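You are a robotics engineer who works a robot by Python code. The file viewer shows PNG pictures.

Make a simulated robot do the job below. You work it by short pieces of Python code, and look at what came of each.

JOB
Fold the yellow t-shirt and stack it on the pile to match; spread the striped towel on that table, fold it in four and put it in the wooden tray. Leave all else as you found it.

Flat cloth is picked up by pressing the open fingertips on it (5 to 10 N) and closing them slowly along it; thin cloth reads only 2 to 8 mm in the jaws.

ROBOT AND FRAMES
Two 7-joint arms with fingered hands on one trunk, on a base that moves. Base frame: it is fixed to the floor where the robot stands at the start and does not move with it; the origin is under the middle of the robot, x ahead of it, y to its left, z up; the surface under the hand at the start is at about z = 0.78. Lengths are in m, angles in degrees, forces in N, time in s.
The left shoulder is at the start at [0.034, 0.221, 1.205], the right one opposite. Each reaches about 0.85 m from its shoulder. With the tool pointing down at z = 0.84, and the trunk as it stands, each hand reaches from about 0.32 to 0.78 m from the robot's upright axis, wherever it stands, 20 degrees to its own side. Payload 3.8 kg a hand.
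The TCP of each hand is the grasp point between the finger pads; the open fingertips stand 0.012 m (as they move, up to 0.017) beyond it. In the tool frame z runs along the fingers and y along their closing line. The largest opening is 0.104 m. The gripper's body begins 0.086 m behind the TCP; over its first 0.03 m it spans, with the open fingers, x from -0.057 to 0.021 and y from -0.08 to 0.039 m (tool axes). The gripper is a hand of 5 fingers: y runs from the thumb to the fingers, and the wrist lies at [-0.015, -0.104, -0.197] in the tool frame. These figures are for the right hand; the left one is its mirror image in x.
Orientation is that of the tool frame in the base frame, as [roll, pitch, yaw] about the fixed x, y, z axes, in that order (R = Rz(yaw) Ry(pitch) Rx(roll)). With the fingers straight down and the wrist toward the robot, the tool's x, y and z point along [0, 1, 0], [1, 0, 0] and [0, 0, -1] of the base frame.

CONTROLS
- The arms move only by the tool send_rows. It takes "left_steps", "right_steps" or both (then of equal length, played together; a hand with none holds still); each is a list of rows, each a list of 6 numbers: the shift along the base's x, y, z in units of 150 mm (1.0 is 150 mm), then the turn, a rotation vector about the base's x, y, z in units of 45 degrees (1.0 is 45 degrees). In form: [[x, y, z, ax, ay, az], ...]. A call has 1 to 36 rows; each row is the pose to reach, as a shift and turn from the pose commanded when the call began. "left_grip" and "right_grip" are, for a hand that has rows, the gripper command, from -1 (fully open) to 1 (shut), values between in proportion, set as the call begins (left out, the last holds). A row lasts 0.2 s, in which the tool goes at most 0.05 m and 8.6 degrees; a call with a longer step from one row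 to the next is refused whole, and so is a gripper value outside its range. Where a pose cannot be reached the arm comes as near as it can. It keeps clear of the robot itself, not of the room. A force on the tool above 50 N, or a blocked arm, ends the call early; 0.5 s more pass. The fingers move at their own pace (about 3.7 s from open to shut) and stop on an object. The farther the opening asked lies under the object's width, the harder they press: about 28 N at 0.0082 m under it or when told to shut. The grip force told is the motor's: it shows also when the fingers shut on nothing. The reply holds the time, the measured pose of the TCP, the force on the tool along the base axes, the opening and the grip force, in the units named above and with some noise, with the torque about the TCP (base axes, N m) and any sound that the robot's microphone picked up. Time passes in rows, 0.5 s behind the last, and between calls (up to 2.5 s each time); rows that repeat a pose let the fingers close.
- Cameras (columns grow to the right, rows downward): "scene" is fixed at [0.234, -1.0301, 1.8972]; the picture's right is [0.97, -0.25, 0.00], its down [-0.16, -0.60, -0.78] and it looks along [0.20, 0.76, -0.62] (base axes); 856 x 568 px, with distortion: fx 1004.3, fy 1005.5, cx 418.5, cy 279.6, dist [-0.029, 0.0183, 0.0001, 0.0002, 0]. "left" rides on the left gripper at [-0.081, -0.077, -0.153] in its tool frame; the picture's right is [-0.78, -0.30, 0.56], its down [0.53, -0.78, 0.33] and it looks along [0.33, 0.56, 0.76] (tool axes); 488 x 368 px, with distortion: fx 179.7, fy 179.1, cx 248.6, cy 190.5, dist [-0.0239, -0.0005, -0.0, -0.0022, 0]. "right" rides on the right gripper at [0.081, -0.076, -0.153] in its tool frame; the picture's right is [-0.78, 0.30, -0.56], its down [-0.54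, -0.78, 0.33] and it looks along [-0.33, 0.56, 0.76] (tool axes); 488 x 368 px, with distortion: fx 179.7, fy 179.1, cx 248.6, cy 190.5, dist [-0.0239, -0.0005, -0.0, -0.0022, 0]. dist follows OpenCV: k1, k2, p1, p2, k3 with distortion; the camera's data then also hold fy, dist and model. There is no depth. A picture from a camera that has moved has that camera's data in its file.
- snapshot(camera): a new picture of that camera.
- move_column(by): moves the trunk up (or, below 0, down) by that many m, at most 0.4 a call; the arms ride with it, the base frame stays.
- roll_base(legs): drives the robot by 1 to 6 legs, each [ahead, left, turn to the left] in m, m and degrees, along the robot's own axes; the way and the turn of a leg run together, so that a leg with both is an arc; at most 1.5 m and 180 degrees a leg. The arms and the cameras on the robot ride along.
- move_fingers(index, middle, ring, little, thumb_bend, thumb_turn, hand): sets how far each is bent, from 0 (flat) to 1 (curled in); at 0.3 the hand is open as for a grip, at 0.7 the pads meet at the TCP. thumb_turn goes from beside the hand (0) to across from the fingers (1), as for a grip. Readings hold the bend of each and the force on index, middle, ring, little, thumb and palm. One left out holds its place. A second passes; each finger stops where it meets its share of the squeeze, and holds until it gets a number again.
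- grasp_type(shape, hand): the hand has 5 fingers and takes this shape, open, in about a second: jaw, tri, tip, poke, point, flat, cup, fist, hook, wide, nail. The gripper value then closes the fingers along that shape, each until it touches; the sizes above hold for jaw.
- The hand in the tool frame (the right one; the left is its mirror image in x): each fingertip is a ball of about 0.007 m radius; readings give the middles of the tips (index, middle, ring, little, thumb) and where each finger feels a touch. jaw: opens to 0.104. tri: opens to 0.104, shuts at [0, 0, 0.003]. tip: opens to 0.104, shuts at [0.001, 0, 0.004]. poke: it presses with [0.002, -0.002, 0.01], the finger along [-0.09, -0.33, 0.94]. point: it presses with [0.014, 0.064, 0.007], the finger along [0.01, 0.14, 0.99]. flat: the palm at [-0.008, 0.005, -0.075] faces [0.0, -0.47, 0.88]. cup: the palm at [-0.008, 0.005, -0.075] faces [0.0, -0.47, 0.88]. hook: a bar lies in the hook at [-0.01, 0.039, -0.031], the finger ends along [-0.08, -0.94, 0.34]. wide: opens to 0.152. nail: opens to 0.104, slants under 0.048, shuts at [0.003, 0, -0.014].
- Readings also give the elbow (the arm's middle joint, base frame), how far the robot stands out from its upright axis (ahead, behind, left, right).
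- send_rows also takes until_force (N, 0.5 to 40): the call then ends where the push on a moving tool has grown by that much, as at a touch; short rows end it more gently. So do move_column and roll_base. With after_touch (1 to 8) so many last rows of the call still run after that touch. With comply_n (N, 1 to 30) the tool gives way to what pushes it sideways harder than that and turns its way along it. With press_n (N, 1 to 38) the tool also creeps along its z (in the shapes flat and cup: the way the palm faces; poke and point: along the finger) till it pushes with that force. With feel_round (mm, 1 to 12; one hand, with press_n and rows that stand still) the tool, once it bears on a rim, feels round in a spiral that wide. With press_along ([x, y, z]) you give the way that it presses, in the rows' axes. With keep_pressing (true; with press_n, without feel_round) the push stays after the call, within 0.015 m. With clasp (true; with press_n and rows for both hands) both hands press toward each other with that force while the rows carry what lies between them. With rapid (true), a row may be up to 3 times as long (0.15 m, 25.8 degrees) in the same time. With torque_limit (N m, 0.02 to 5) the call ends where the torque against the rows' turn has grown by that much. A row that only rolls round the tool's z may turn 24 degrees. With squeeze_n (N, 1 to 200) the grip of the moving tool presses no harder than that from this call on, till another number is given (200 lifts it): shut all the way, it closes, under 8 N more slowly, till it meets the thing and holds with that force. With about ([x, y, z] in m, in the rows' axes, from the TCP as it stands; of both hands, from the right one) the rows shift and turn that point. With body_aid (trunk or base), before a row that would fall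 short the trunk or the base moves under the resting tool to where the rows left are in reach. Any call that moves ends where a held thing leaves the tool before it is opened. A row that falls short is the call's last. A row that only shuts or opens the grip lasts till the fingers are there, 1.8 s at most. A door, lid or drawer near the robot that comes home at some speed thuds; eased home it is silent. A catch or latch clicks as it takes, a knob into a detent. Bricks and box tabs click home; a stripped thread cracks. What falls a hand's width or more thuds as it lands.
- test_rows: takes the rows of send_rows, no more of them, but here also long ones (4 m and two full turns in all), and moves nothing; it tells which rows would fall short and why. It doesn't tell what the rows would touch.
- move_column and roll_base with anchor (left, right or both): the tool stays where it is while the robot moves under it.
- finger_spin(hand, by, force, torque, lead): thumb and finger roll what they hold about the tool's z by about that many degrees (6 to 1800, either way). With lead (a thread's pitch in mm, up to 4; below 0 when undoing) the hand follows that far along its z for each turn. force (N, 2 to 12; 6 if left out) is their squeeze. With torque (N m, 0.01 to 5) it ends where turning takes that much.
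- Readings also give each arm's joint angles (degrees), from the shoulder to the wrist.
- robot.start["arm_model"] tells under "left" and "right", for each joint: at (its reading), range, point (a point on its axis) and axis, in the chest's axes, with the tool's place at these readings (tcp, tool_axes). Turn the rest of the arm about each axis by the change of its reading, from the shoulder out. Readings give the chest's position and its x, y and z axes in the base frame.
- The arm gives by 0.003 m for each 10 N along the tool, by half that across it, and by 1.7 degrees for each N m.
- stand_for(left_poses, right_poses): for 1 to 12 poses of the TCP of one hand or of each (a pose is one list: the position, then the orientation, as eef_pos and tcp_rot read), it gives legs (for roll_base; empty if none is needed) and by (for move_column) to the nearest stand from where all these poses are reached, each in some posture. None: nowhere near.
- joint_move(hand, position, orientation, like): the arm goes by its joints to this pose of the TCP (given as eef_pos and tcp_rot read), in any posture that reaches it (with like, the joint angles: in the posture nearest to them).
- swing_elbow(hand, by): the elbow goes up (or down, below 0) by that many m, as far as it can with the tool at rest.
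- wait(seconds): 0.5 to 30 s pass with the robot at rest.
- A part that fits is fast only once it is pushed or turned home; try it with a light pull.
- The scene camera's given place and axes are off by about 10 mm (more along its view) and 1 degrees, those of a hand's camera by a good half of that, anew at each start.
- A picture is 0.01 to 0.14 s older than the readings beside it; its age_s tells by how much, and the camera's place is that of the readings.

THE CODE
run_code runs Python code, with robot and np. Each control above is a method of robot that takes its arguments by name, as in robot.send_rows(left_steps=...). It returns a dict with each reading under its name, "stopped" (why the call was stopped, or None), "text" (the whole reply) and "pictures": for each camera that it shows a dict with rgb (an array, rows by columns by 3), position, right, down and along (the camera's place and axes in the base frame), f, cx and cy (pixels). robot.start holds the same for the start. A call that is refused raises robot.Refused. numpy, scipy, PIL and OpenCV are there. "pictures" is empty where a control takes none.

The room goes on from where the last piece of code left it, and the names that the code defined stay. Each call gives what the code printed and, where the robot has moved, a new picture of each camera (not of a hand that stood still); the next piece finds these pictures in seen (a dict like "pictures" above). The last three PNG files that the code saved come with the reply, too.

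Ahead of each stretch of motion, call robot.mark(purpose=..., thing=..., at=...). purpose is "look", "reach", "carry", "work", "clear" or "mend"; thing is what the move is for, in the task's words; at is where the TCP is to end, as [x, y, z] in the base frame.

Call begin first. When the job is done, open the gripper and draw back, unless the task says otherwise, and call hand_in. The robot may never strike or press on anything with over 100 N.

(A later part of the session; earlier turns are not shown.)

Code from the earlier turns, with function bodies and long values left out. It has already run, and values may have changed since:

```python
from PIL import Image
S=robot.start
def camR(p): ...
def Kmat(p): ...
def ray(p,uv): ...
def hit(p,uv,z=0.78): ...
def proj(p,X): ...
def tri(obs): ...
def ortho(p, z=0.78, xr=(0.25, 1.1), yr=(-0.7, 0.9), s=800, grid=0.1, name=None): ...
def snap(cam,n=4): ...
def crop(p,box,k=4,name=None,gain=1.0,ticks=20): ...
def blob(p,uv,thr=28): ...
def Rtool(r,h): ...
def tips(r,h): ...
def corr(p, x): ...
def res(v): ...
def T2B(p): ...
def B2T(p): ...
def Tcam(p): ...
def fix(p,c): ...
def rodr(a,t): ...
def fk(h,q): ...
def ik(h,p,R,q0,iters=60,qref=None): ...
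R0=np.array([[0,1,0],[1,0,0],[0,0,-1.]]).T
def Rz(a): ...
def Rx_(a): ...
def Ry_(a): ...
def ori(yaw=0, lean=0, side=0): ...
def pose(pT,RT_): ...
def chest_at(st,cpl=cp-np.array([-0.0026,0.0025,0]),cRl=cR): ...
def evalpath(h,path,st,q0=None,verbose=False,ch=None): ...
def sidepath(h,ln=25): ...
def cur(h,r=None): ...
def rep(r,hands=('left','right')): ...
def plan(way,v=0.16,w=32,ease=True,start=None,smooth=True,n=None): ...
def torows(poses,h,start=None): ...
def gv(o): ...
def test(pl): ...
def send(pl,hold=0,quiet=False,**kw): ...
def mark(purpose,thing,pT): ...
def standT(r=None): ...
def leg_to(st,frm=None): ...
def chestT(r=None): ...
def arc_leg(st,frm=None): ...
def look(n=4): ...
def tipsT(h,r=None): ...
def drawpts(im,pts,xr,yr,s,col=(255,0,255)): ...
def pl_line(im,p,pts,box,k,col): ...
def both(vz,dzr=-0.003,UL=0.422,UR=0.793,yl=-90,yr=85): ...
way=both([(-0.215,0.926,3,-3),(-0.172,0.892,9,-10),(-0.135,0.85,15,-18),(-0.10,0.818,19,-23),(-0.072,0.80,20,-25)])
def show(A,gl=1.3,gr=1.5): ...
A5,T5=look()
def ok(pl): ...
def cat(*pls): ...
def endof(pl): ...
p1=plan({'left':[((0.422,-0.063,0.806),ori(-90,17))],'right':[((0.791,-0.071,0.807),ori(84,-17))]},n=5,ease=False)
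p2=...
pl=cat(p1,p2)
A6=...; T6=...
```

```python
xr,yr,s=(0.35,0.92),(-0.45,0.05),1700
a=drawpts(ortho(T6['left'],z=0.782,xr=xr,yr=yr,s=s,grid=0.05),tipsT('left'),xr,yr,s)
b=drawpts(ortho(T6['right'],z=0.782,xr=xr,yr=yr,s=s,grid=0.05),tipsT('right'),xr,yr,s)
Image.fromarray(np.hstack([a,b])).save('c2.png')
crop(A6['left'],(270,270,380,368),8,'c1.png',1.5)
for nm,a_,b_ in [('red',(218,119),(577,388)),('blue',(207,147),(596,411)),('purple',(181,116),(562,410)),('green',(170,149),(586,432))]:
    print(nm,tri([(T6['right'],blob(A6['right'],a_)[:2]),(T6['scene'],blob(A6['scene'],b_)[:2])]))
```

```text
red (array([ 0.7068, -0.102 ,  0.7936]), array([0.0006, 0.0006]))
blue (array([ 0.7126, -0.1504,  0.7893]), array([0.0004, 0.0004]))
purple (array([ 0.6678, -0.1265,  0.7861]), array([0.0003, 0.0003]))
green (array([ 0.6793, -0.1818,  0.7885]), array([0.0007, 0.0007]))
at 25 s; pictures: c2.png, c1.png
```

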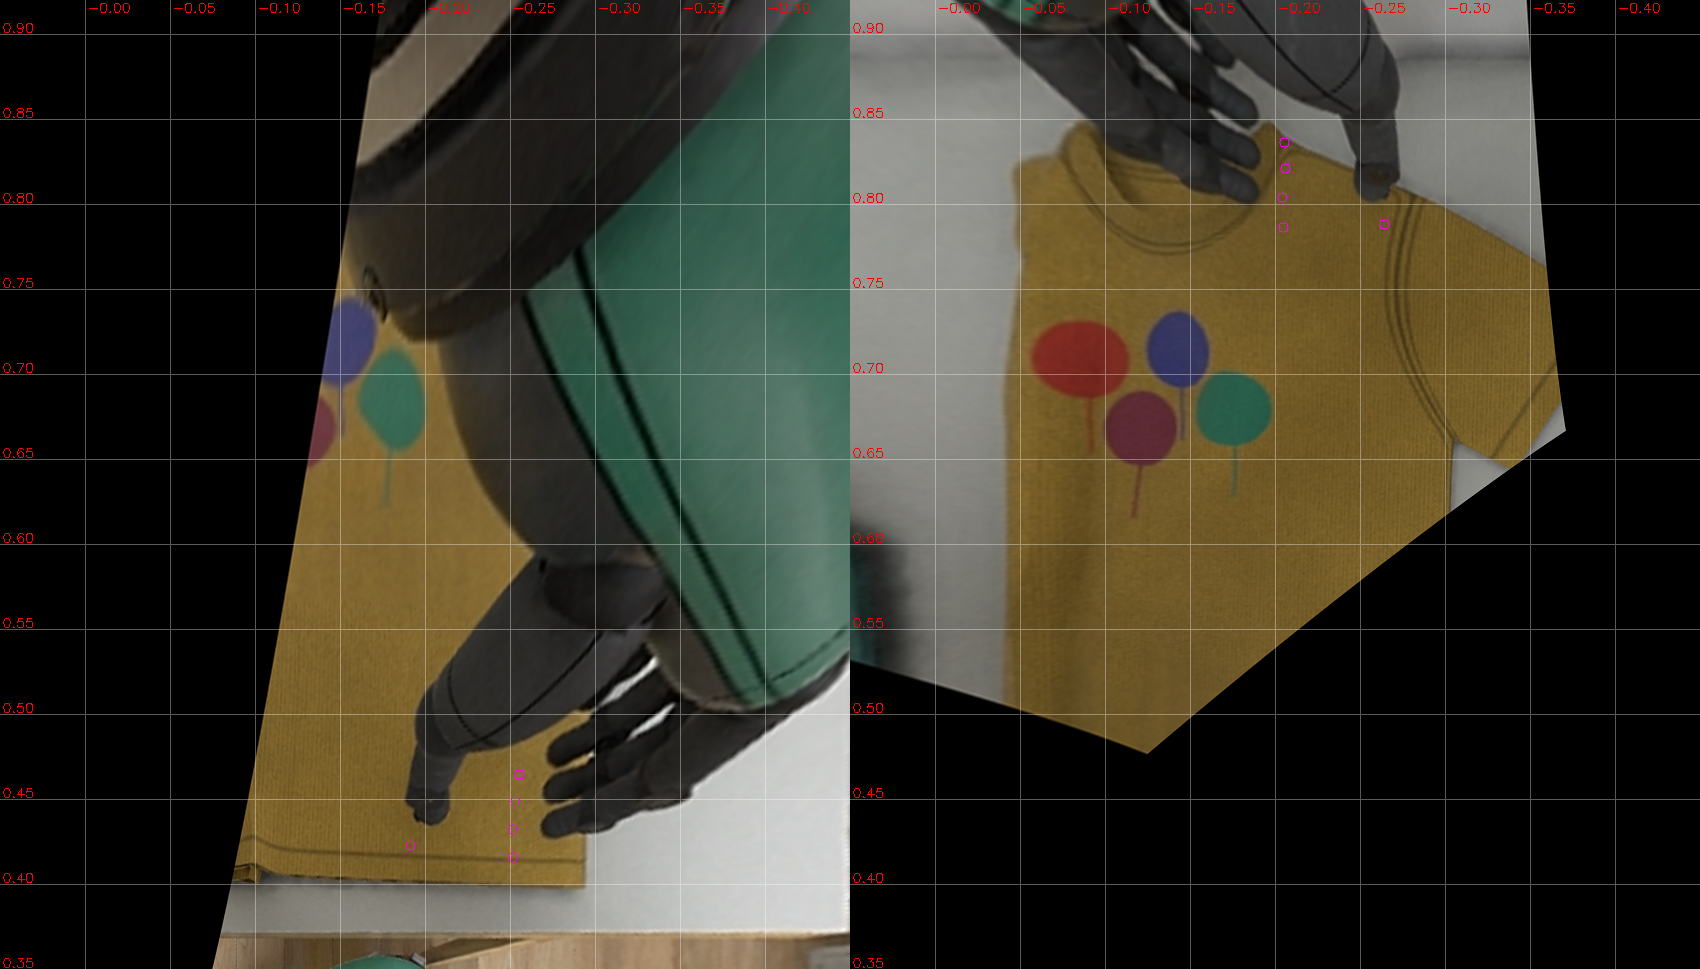

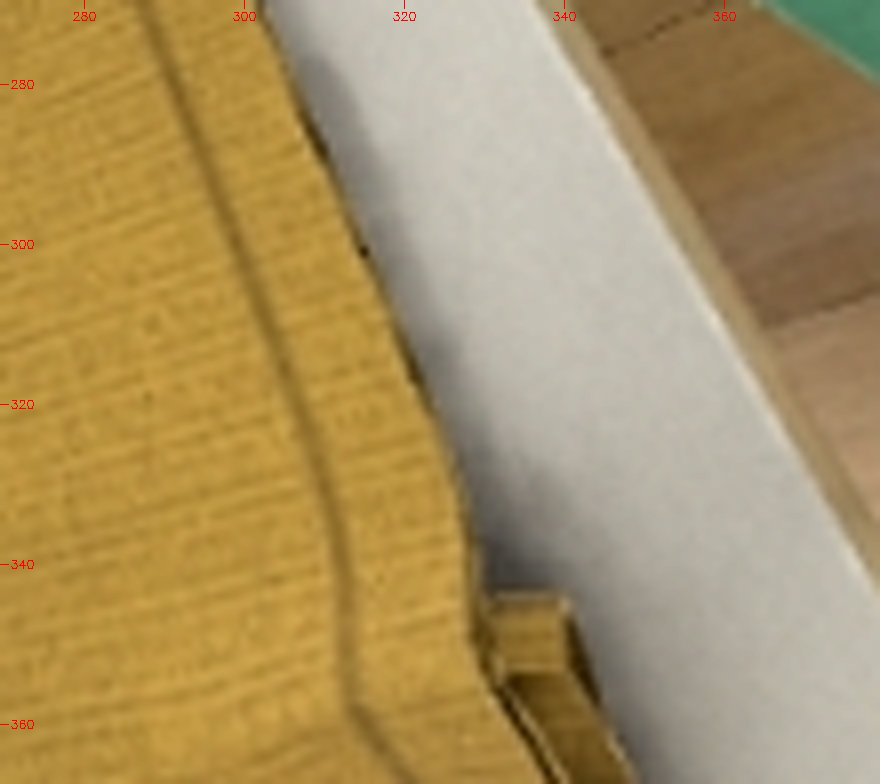

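```python
mark('reach','yellow t-shirt',(0.79,-0.234,0.79))
pl=plan({'left':[((0.422,-0.220,0.797),ori(-92))],'right':[((0.79,-0.234,0.794),ori(86))]},n=3,ease=False)
r=send(pl,hold=4,press_n=7)
print(r['left_torque'],r['right_torque'],r['left_mean force'],r['right_mean force'])
if min(r['left_contact_force'][2],r['right_contact_force'][2])>3.5:
    mark('work','yellow t-shirt',(0.79,-0.212,0.79))
    rows=[list(map(float,np.r_[T2B([0,min(0.022,0.0028*(i+0.5)),0])/0.15,0,0,0])) for i in range(10)]
    r=rep(robot.send_rows(left_steps=rows,right_steps=rows,left_grip=1,right_grip=1,press_n=7))
    A7,T7=look();show(A7)
```

```text
t 26.9 stopped: None
 left: pT [ 0.4221 -0.2207  0.7926] zaxis [ 0. -0. -1.] yaxis [-0.04 -1.    0.  ] F [-0.5  0.2  8.6] open 0.0428 gf 0.1 ff [0.0, 0.0, 0.0, 0.0, 0.1, 0.0]
    q [35.3, 7.9, -70.8, 98.0, 58.3, -73.7, -46.9] elbowT [0.206 0.111 0.957]
 right: pT [ 0.7906 -0.2337  0.7895] zaxis [ 0.01 -0.   -1.  ] yaxis [ 0.07  1.   -0.  ] F [-0.9 -1.3  7.6] open 0.0438 gf 0.0 ff [0.0, 0.1, 0.0, 0.0, 0.1, 0.0]
    q [46.5, 46.5, -43.5, 58.5, 94.5, -62.7, -69.1] elbowT [ 0.505 -0.469  1.058]
left joints allow a turn about the tool's z of: [80.0, -90.0] |right joints allow a turn about the tool's z of: [190.0, -30.0]
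[-0.05, -0.03, 0.03] [0.03, -0.02, 0.02] [-0.26, -0.12, 9.24] [-0.47, -1.06, 8.65]
t 29.4 stopped: None
 left: pT [ 0.4226 -0.1984  0.7928] zaxis [ 0. -0. -1.] yaxis [-0.04 -1.    0.  ] F [ 1.3 -1.3  6.7] open 0.0 gf 28.2 ff [0.0, 0.0, 0.0, 0.0, 0.0, 0.0]
    q [35.4, 11.0, -69.4, 99.8, 60.2, -74.2, -48.5] elbowT [0.199 0.126 0.959]
 right: pT [ 0.7902 -0.2117  0.7896] zaxis [ 0. -0. -1.] yaxis [ 0.07  1.   -0.  ] F [-1.1 -1.1  6. ] open 0.0 gf 27.6 ff [0.0, 0.0, 0.0, 0.1, 0.1, 0.1]
    q [47.9, 44.2, -44.4, 58.1, 92.5, -62.2, -66.9] elbowT [ 0.508 -0.456  1.056]
left joints allow a turn about the tool's z of: [110.0, -100.0] |right joints allow a turn about the tool's z of: [180.0, -30.0]
at 30 s; pictures: scene, right, left, c1.png
```

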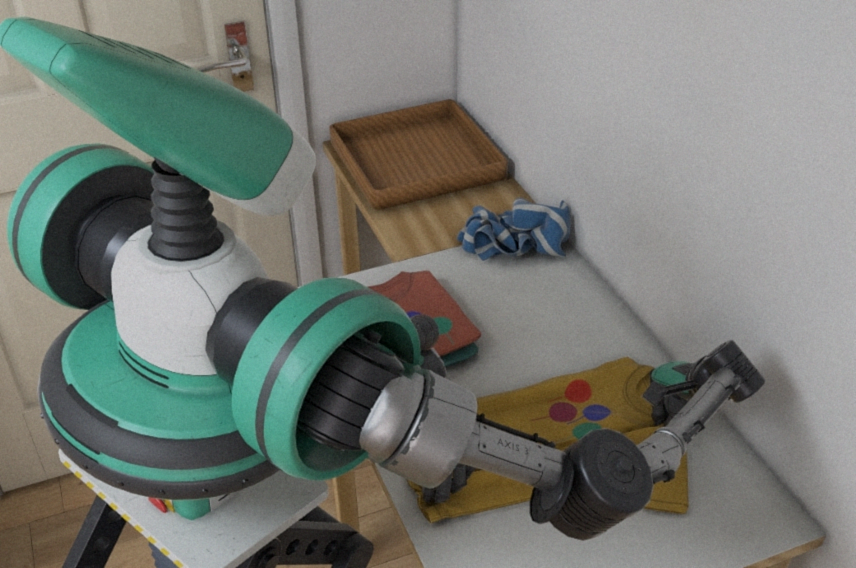

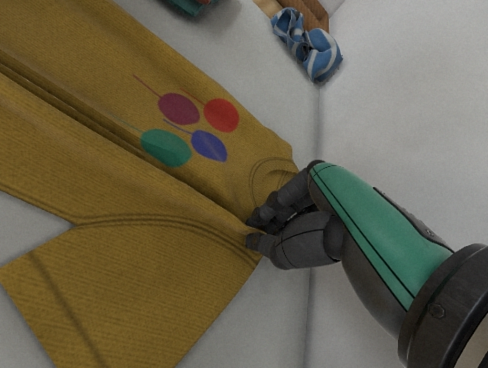

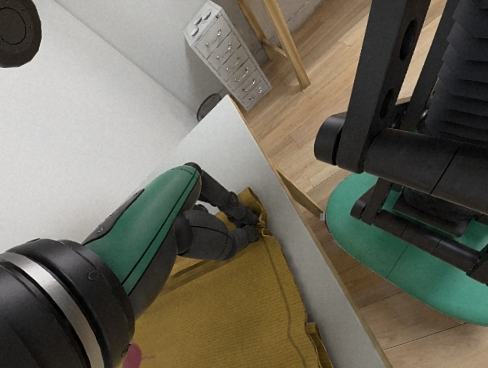

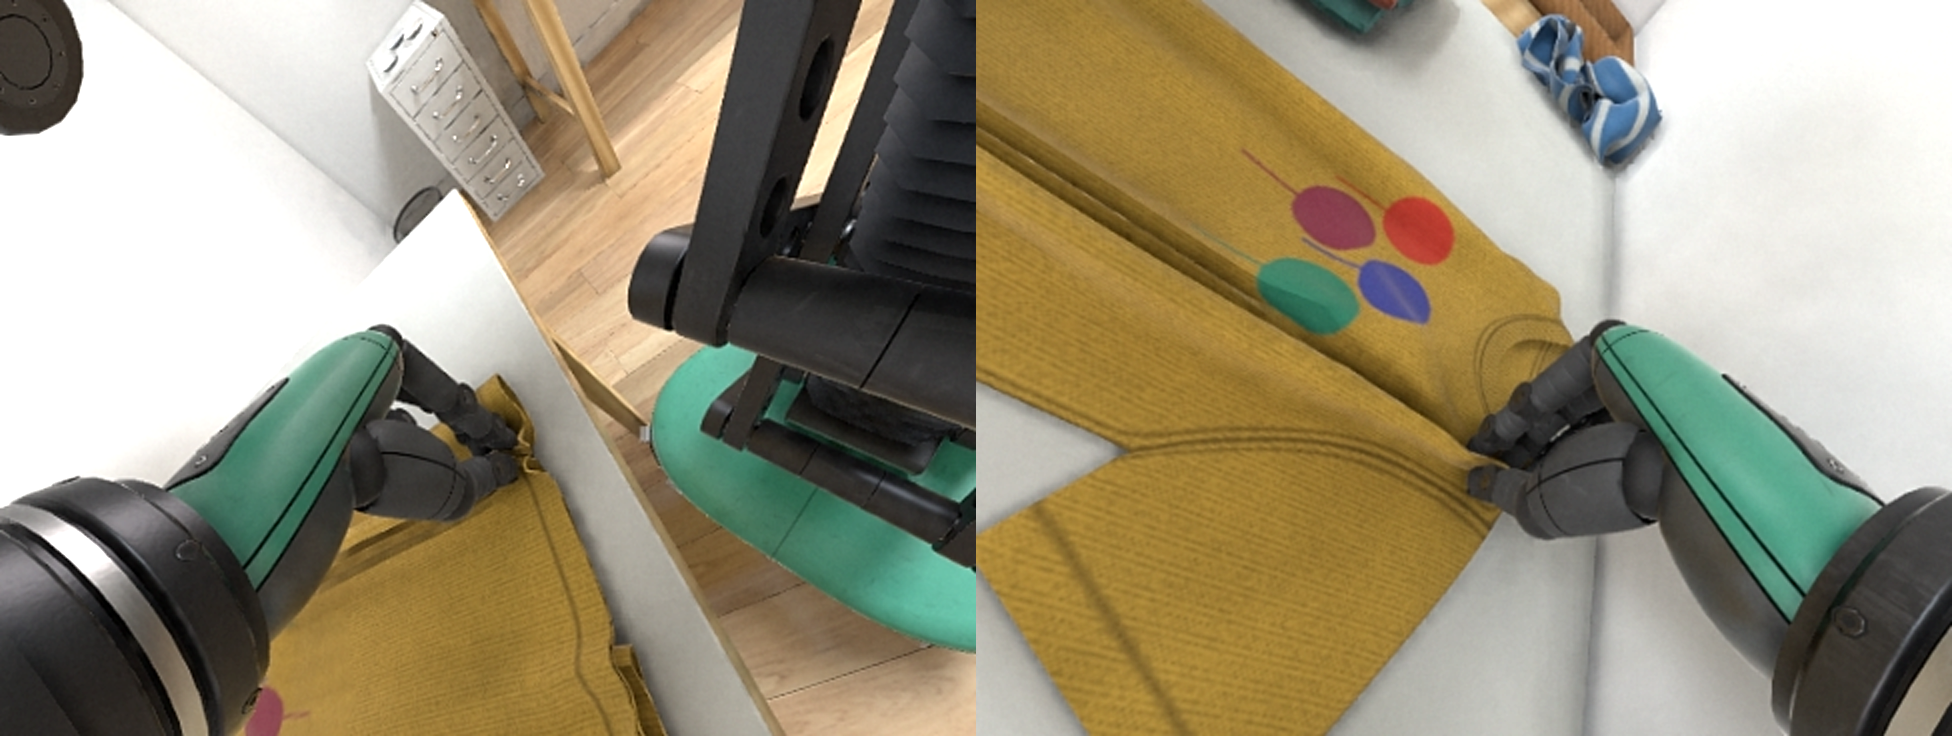

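```python
way={'left':[((0.421,-0.175,0.838),ori(-92)),((0.421,-0.128,0.885),ori(-91)),((0.422,-0.075,0.922),ori(-90))],
     'right':[((0.791,-0.185,0.843),ori(86)),((0.791,-0.132,0.902),ori(86)),((0.791,-0.075,0.953),ori(86))]}
pl=plan(way,v=0.09)
if ok(pl):
    mark('work','yellow t-shirt',way['right'][-1][0])
    r=send(pl)
    A8,T8=look();show(A8)
    crop(A8['scene'],(380,230,856,568),3,'c2.png',1.4)
```

```text
t 33.0 stopped: None
 left: pT [ 0.4221 -0.0745  0.918 ] zaxis [-0. -0. -1.] yaxis [ 0. -1.  0.] F [ 0.4 -0.5  0. ] open 0.0 gf 28.4 ff [0.0, 0.0, 0.0, 0.1, 0.0, 0.0]
    q [42.3, 26.0, -52.6, 116.8, 77.5, -88.6, -45.1] elbowT [0.184 0.207 1.   ]
 right: pT [ 0.7904 -0.075   0.9498] zaxis [ 0.    0.01 -1.  ] yaxis [0.07 1.   0.01] F [-0.7 -0.1 -0.3] open 0.0 gf 27.7 ff [0.1, 0.0, 0.0, 0.1, 0.0, 0.0]
    q [67.1, 34.7, -48.5, 63.2, 83.4, -72.0, -43.5] elbowT [ 0.547 -0.391  1.105]
left joints allow a turn about the tool's z of: [160.0, -130.0] |right joints allow a turn about the tool's z of: [160.0, -30.0]
at 34 s; pictures: scene, right, left, c1.png, c2.png
```

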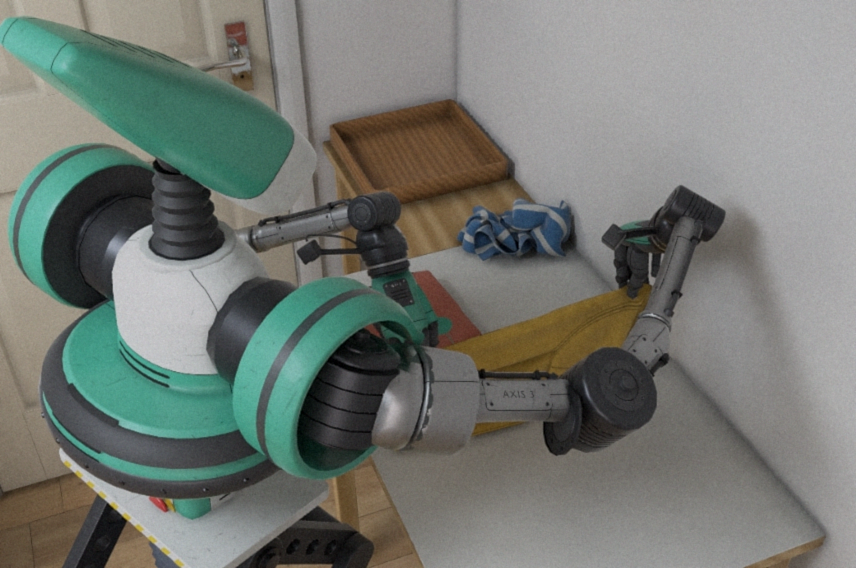

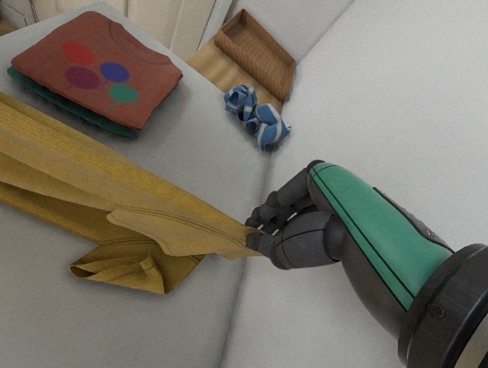

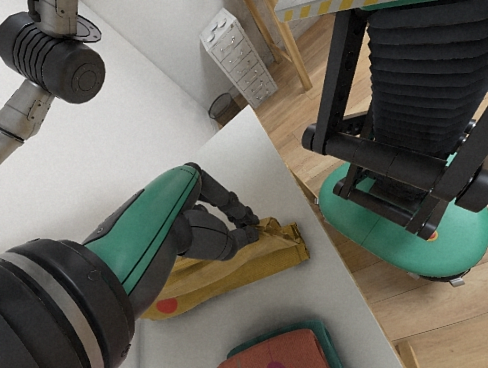

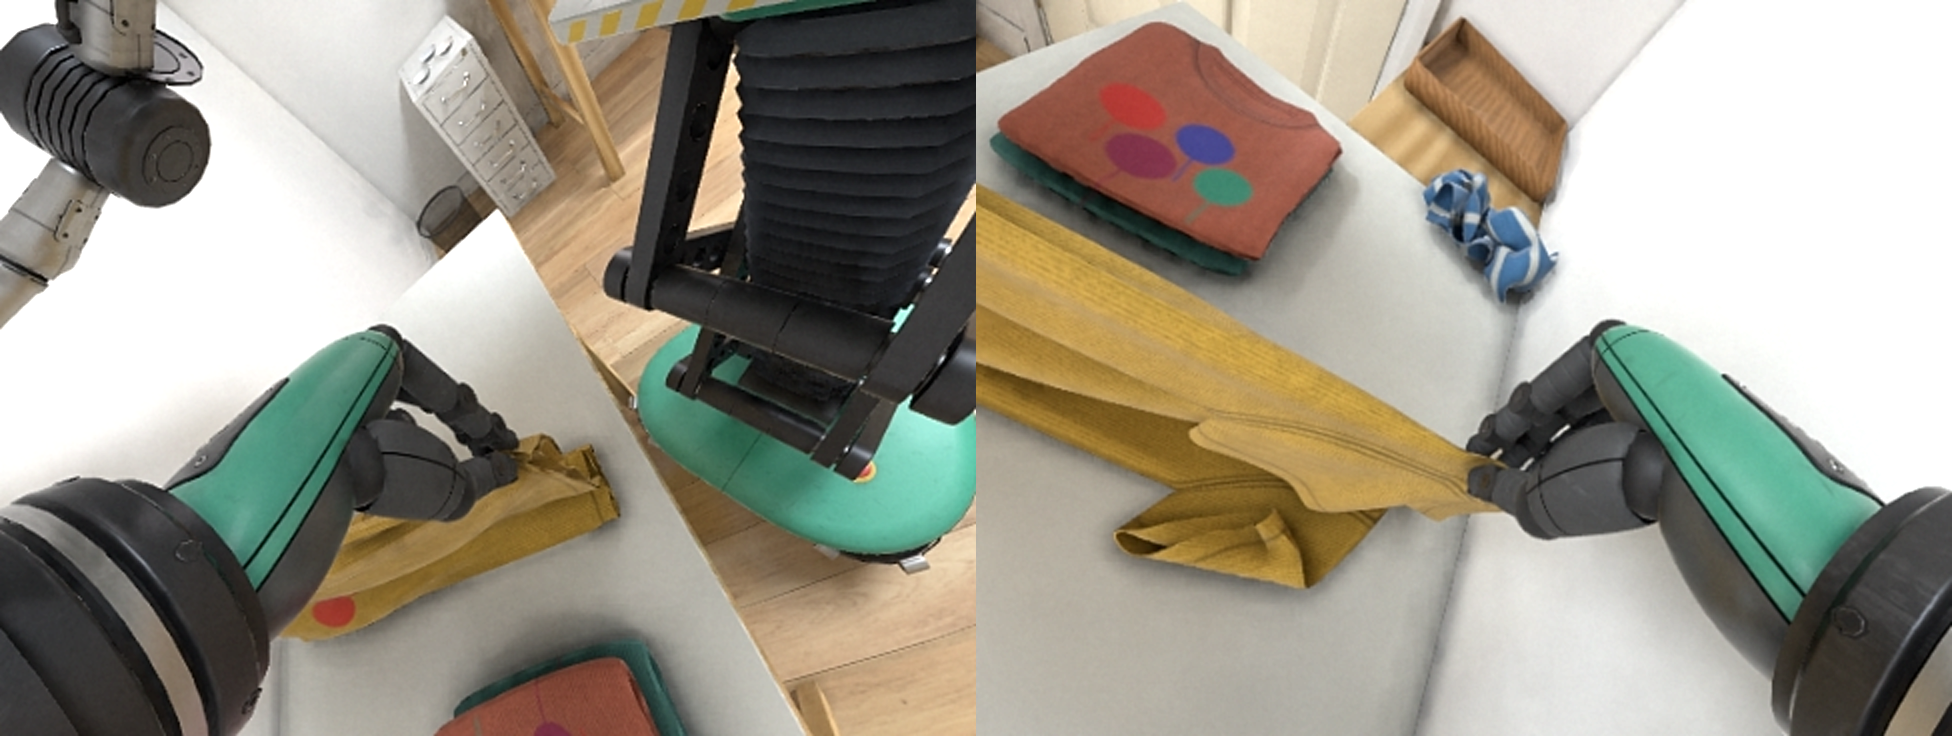

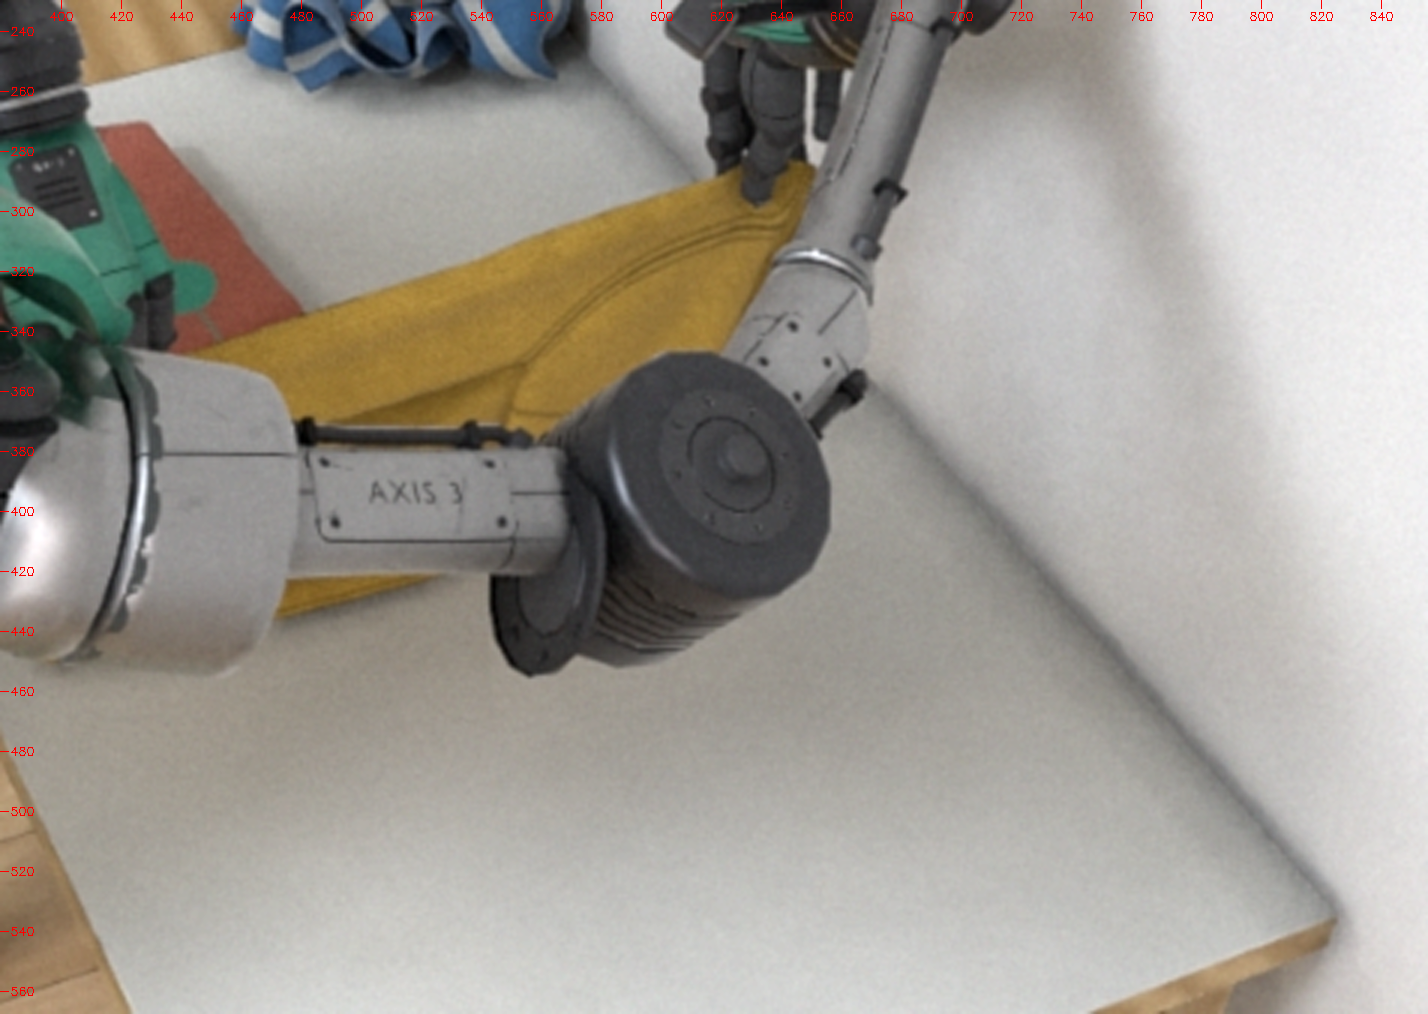

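```python
p=T8['right']
for uv,z in [((108,217),0.86),((165,252),0.80),((200,255),0.84)]: print(hit(p,uv,z))
way={'left':[((0.422,-0.097,0.909),ori(-90,-3)),((0.422,-0.127,0.889),ori(-91,-8)),((0.422,-0.163,0.855),ori(-91,-14)),((0.422,-0.189,0.823),ori(-92,-19)),((0.422,-0.203,0.802),ori(-92,-22))],
     'right':[((0.791,-0.099,0.938),ori(86,3)),((0.791,-0.133,0.914),ori(86,8)),((0.791,-0.172,0.871),ori(86,14)),((0.791,-0.20,0.828),ori(86,18)),((0.791,-0.215,0.801),ori(86,20))]}
pl=plan(way,v=0.075)
if ok(pl):
    mark('work','yellow t-shirt',way['right'][-1][0])
    r=send(pl)
    A9,T9=look();show(A9)
    ortho(T9['scene'],z=0.785,xr=(0.3,0.95),yr=(-0.45,0.25),s=1600,grid=0.05,name='c2.png')
```

```text
[ 0.6615 -0.1006  0.86  ]
[ 0.7404 -0.1057  0.8   ]
[ 0.7798 -0.0993  0.84  ]
t 38.0 stopped: None
 left: pT [ 0.4218 -0.2029  0.8026] zaxis [ 0.01  0.38 -0.93] yaxis [-0.03 -0.93 -0.38] F [ 0.2 -0.3  0. ] open 0.0 gf 28.5 ff [0.0, 0.0, 0.1, 0.0, 0.1, 0.0]
    q [45.4, 0.2, -80.8, 96.3, 48.6, -87.8, -31.3] elbowT [0.257 0.093 0.987]
 right: pT [ 0.7915 -0.215   0.8011] zaxis [ 0.02  0.34 -0.94] yaxis [0.06 0.94 0.34] F [-1.1 -0.1  0.4] open 0.0 gf 27.8 ff [0.0, 0.0, 0.1, 0.0, 0.0, 0.0]
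    q [38.6, 43.3, -29.8, 53.5, 110.3, -63.7, -86.7] elbowT [ 0.488 -0.468  1.035]
left joints allow a turn about the tool's z of: [60.0, -110.0] |right joints allow a turn about the tool's z of: [40.0, -20.0]
at 38 s; pictures: scene, right, left, c1.png, c2.png
```

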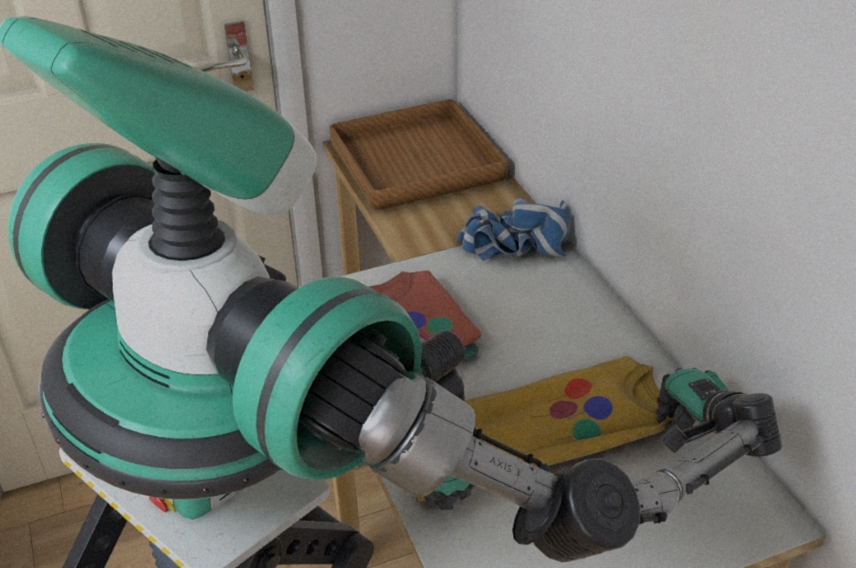

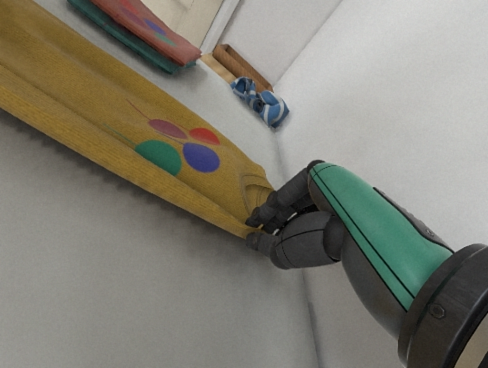

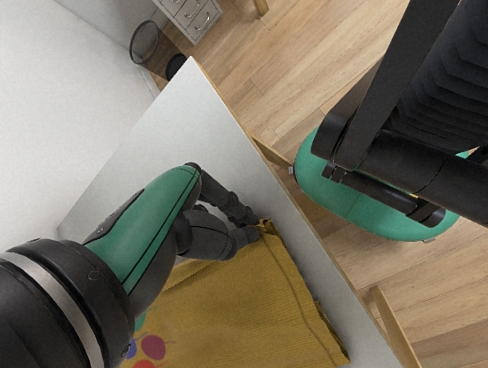

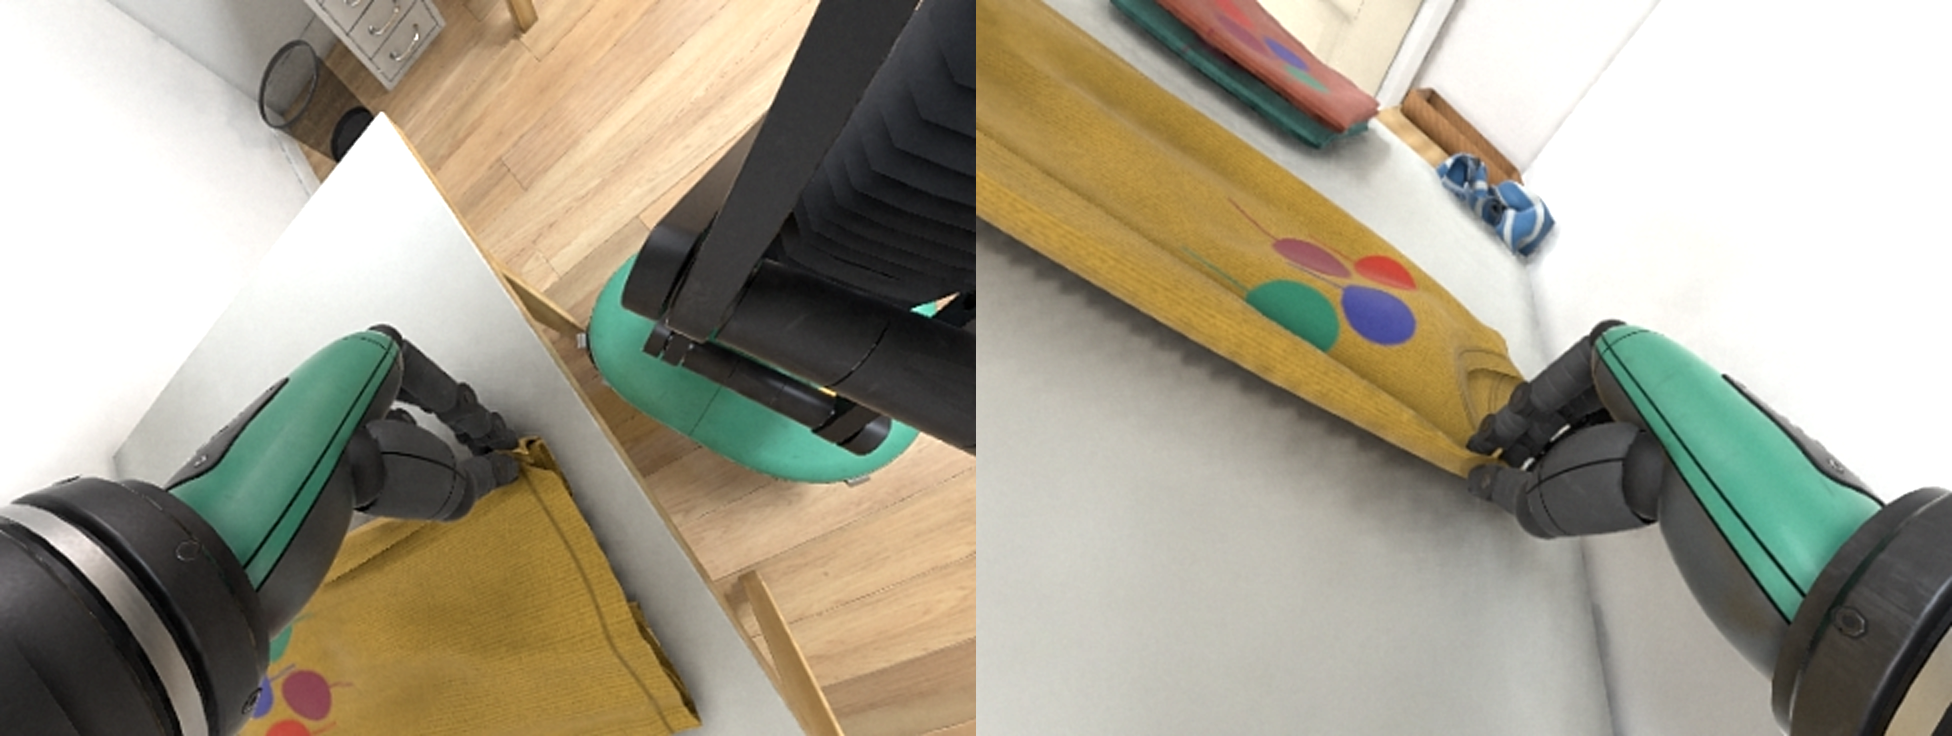

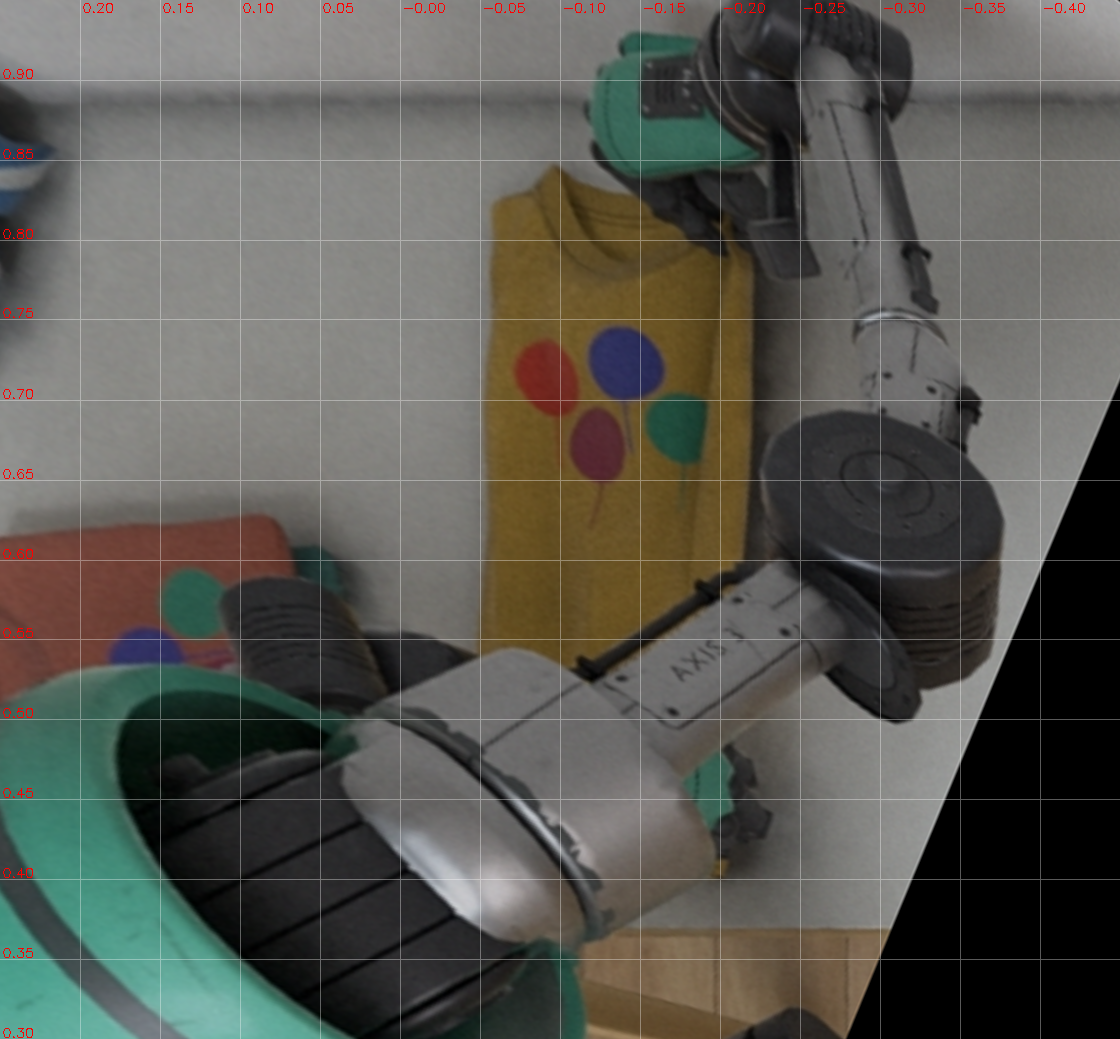

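```python
def inRobot(p,st):
    q=dict(p);R=Rz(-st[2])
    q['position']=R@(p['position']-np.array([st[0],st[1],0]))
    for k in ['right','down','along']: q[k]=R@p[k]
    return q
st=standT()
ims=[ortho(inRobot(P['left'],st),z=z_,xr=(-0.45,0.6),yr=(-0.55,0.55),s=500,grid=0.1) for P,z_ in [(T8,0.15),(T9,0.15),(T8,0.75)]]
Image.fromarray(np.hstack(ims)).save('c1.png')
def pairpose(c,yaw,lean=0,half=0.058,dy=15,tilt=12):
    # two hands on a line across; yaw = way the fingers' side faces
    out={}
    for h,sg in (('left',1),('right',-1)):
        Rp=Rz(yaw)@Ry_(-lean)
        out[h]=(np.array(c,float)+Rz(yaw)@np.array([0,sg*half,0]),Rp@Rx_(-sg*tilt)@Rz(-sg*dy)@R0)
    return out
pp=pairpose((0.62,-0.135,0.79),-2)
for h in pp:
    p,R=pp[h];m=np.array([-1,1,1]) if h=='left' else np.ones(3)
    print(h,'cam',p+R@(np.array([0.081,-0.076,-0.153])*m),'wrist',p+R@(np.array([-0.015,-0.104,-0.197])*m))
    print((p+(np.array(S[h+'_fingertips'])*[1,0.55,1])@R.T).round(4))
def laypath(ln=25):
    return [pairpose((0.507,0.29,1.02),95),pairpose((0.512,0.22,0.995),95,ln*0.2),pairpose((0.52,0.13,0.94),95,ln*0.6),pairpose((0.527,0.055,0.835),95,ln)]
res_=[]
for hd in (35,45,55,65):
  for v_ in (-0.12,-0.18,-0.24):
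    s_=(0.13,v_,hd);o={}
    for h in ('left','right'):
        q0=[70,10,-50,90,20,-80,50] if h=='left' else [70,30,-50,60,80,-70,-40]
        o[h]=evalpath(h,[x[h] for x in laypath()],s_,q0=q0)
    print(s_,[(round(float(max(x[0] for x in o[h])),4),round(min(x[1] for x in o[h]))) for h in o],o['left'][-1][2].round(0),o['left'][-1][3][3].round(2))
```

```text
left cam [ 0.5268 -0.0992  0.9518] wrist [0.5284 0.0077 0.9741]
[[ 0.6509 -0.0929  0.7901]
 [ 0.6558 -0.0767  0.7848]
 [ 0.662  -0.0599  0.7863]
 [ 0.6642 -0.0421  0.8012]
 [ 0.591  -0.0672  0.7857]]
right cam [ 0.5245 -0.1642  0.9518] wrist [ 0.5186 -0.271   0.9741]
[[ 0.6473 -0.18    0.7903]
 [ 0.6521 -0.1953  0.7855]
 [ 0.6558 -0.2129  0.7856]
 [ 0.6582 -0.2305  0.8011]
 [ 0.5862 -0.2001  0.786 ]]
(0.13, -0.12, 35) [(0.008, 2), (0.0001, 20)] [  87.  -19. -127.   89.   54. -113.  160.] [0.32 0.13 1.15]
(0.13, -0.18, 35) [(0.0159, 2), (0.9817, 2)] [  84.   -6. -123.   95.   42. -113.  154.] [0.29 0.14 1.13]
(0.13, -0.24, 35) [(0.0055, 2), (0.0657, 10)] [  35.   12.  -74.   99.  -32. -113.  101.] [0.14 0.08 0.96]
(0.13, -0.12, 45) [(0.0559, 2), (0.0001, 38)] [  62.  -15. -110.   84.   12. -113.  132.] [0.23 0.15 1.05]
(0.13, -0.18, 45) [(0.0334, 2), (0.0003, 21)] [  51.   -3.  -96.   89.  -12. -113.  115.] [0.18 0.12 1.  ]
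(0.13, -0.24, 45) [(0.0003, 2), (0.0385, 18)] [ 19.  -2. -62.  92. -53. -97.  86.] [ 0.09 -0.03  0.93]
(0.13, -0.12, 55) [(0.0, 4), (0.0002, 37)] [  31.  -17.  -90.   78.  -38. -111.  100.] [0.13 0.07 0.96]
(0.13, -0.18, 55) [(0.0003, 3), (0.0001, 39)] [  30.  -11.  -82.   83.  -41. -105.   95.] [0.11 0.03 0.95]
(0.13, -0.24, 55) [(0.0003, 9), (0.0054, 9)] [ 22.  -8. -68.  85. -52. -93.  86.] [ 0.08 -0.05  0.94]
(0.13, -0.12, 65) [(0.0141, 2), (0.0365, 2)] [ 17. -21. -86.  74. -55. -99.  91.] [0.09 0.   0.95]
(0.13, -0.18, 65) [(0.0003, 6), (0.0003, 36)] [ 23. -17. -82.  78. -49. -96.  90.] [ 0.09 -0.02  0.95]
(0.13, -0.24, 65) [(0.0002, 10), (0.0002, 40)] [ 28. -13. -78.  79. -44. -92.  88.] [ 0.08 -0.05  0.95]
at 38 s; pictures: c1.png
```

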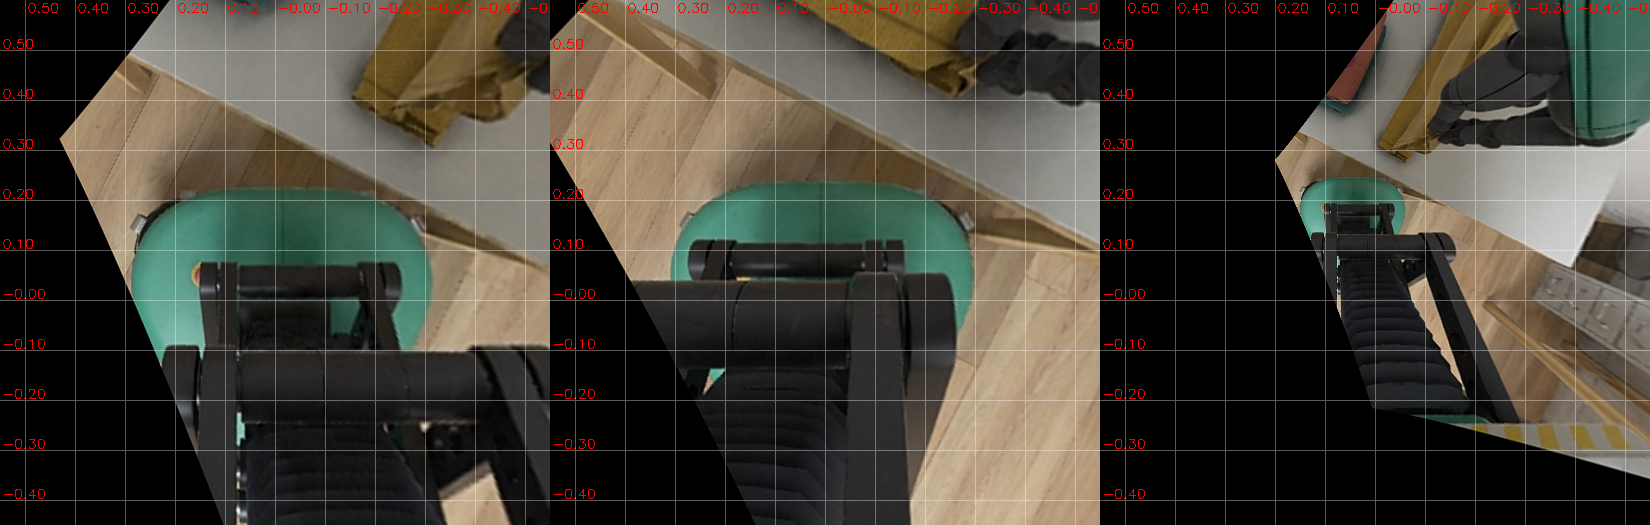

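```python
def stT(st): return np.array([st[0],st[1],0]),Rz(st[2])
def xfer(pose_,frm,to):
    # pose given while the robot stands at frm -> the same pose relative to the robot, when it stands at to
    o1,R1=stT(frm);o2,R2=stT(to);p,R=pose_
    return o2+R2@R1.T@(np.array(p)-o1),R2@R1.T@R
def pairpose(c,yaw,lean=0,half=0.058,dy=(15,15),tilt=(12,12),leanL=None):
    out={}
    for i,(h,sg) in enumerate((('left',1),('right',-1))):
        Rp=Rz(yaw)@Ry_(-(leanL if (h=='left' and leanL is not None) else lean))
        out[h]=(np.array(c,float)+Rz(yaw)@np.array([0,sg*half,0]),Rp@Rx_(-sg*tilt[i])@Rz(-sg*dy[i])@R0)
    return out
S1=standT()
pre=[{'left':(np.array([0.43,-0.215,0.86]),ori(-88,-12)),'right':(np.array([0.785,-0.228,0.86]),ori(84,12))},
     {'left':(np.array([0.50,-0.12,0.88]),ori(-55,0)),'right':(np.array([0.72,-0.23,0.88]),ori(52,0))},
     pairpose((0.62,-0.135,0.835),-2),pairpose((0.62,-0.135,0.795),-2),pairpose((0.63,-0.135,1.03),-2)]
def laypath(ln=25,lnL=15):
    return [pairpose((0.50,0.18,1.03),65,dy=(20,15)),pairpose((0.507,0.29,1.02),95,dy=(25,15)),pairpose((0.512,0.22,0.995),95,ln*0.2,dy=(25,15),leanL=lnL*0.2),pairpose((0.52,0.13,0.94),95,ln*0.6,dy=(25,15),leanL=lnL*0.6),pairpose((0.527,0.055,0.835),95,ln,dy=(25,15),leanL=lnL)]
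for S2 in [(0.10,-0.22,58),(0.07,-0.2,55),(0.05,-0.15,50),(0.10,-0.16,50),(0.08,-0.12,45),(0.05,-0.2,62),(0.12,-0.2,50)]:
    seq=pre+[{h:xfer(x[h],S2,S1) for h in x} for x in laypath()]
    r=robot.test_rows(**{h+'_steps':torows([x[h] for x in seq],h) for h in ('left','right')})
    print(S2,[l[:230] for l in r['text'].split('\n') if 'fingertips at' not in l])
```

```text
(0.1, -0.22, 58) ['every row is in reach']
(0.07, -0.2, 55) ['right hand would fall short: row 7 (row 7: the arm is stretched; short by 0.008 m and 2.0 degrees; another posture of the arm reaches the last pose; with body_aid the robot looks for a place from which the rows are in reach)']
(0.05, -0.15, 50) ['right hand would fall short: row 7 (row 7: the arm is stretched; short by 0.005 m and 1.0 degrees; another posture of the arm reaches the last pose; with body_aid the robot looks for a place from which the rows are in reach)']
(0.1, -0.16, 50) ['every row is in reach']
(0.08, -0.12, 45) ['every row is in reach']
(0.05, -0.2, 62) ["left hand would fall short: row 10 (row 10: the arm would meet the robot's body; short by 0.011 m and 0.0 degrees; the last pose is in reach with the trunk moved by -0.15 m; with body_aid the robot looks for a place from which the"]
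(0.12, -0.2, 50) ['every row is in reach']
at 38 s; pictures: scene
```

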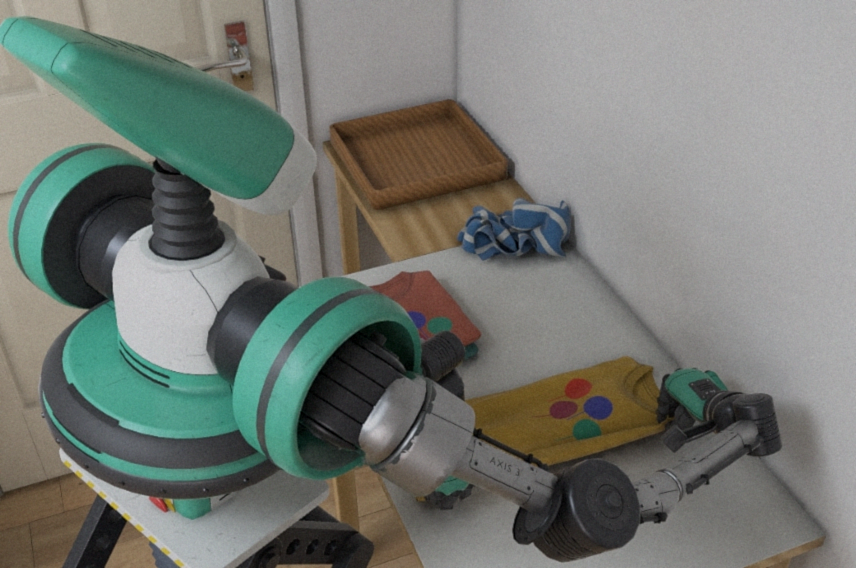

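```python
p1=plan({'left':[((0.422,-0.219,0.805),ori(-92,-20))],'right':[((0.791,-0.231,0.804),ori(86,18))]},n=5,ease=False)
hov=pairpose((0.62,-0.137,0.84),-2)
p2=plan({'left':[((0.425,-0.224,0.85),ori(-90,-13)),((0.50,-0.14,0.875),ori(-55,0)),hov['left']],
         'right':[((0.788,-0.238,0.85),ori(84,12)),((0.72,-0.235,0.875),ori(52,0)),hov['right']]},v=0.14,w=36,start=endof(p1))
pl=cat(p1,p2);print(len(pl['left']))
if ok(pl):
    mark('reach','yellow t-shirt',hov['right'][0])
    r=send(pl,left_grip=gv(0.05),right_grip=gv(0.05))
    A10,T10=look();show(A10)
    xr,yr,s=(0.35,0.92),(-0.32,0.05),1500
    ims=[drawpts(ortho(T10[c],z=0.787,xr=xr,yr=yr,s=s,grid=0.05),np.vstack([tipsT('left'),tipsT('right')]),xr,yr,s) for c in ('left','right','scene')]
    Image.fromarray(np.hstack(ims)).save('c2.png')
```

```text
20
t 42.4 stopped: None
 left: pT [ 0.6223 -0.0791  0.8404] zaxis [-0.01 -0.21 -0.98] yaxis [ 0.96 -0.29  0.05] F [-0.1  0.  -0.1] open 0.0498 gf 0.0 ff [0.0, 0.0, 0.1, 0.1, 0.0, 0.1]
    q [39.5, 7.7, -50.9, 86.6, 37.0, -62.0, 10.3] elbowT [0.227 0.127 0.976]
 right: pT [ 0.6182 -0.1948  0.8407] zaxis [ 0.02  0.21 -0.98] yaxis [0.97 0.22 0.07] F [-0.2  0.1  0.6] open 0.049 gf 0.1 ff [0.0, 0.0, 0.1, 0.0, 0.0, 0.0]
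    q [10.4, 68.4, -37.1, 130.0, 15.9, -58.8, 81.8] elbowT [ 0.424 -0.584  1.084]
left joints allow a turn about the tool's z of: [80.0, -70.0] |right joints allow a turn about the tool's z of: [100.0, -40.0]
at 42 s; pictures: scene, right, left, c1.png, c2.png
```

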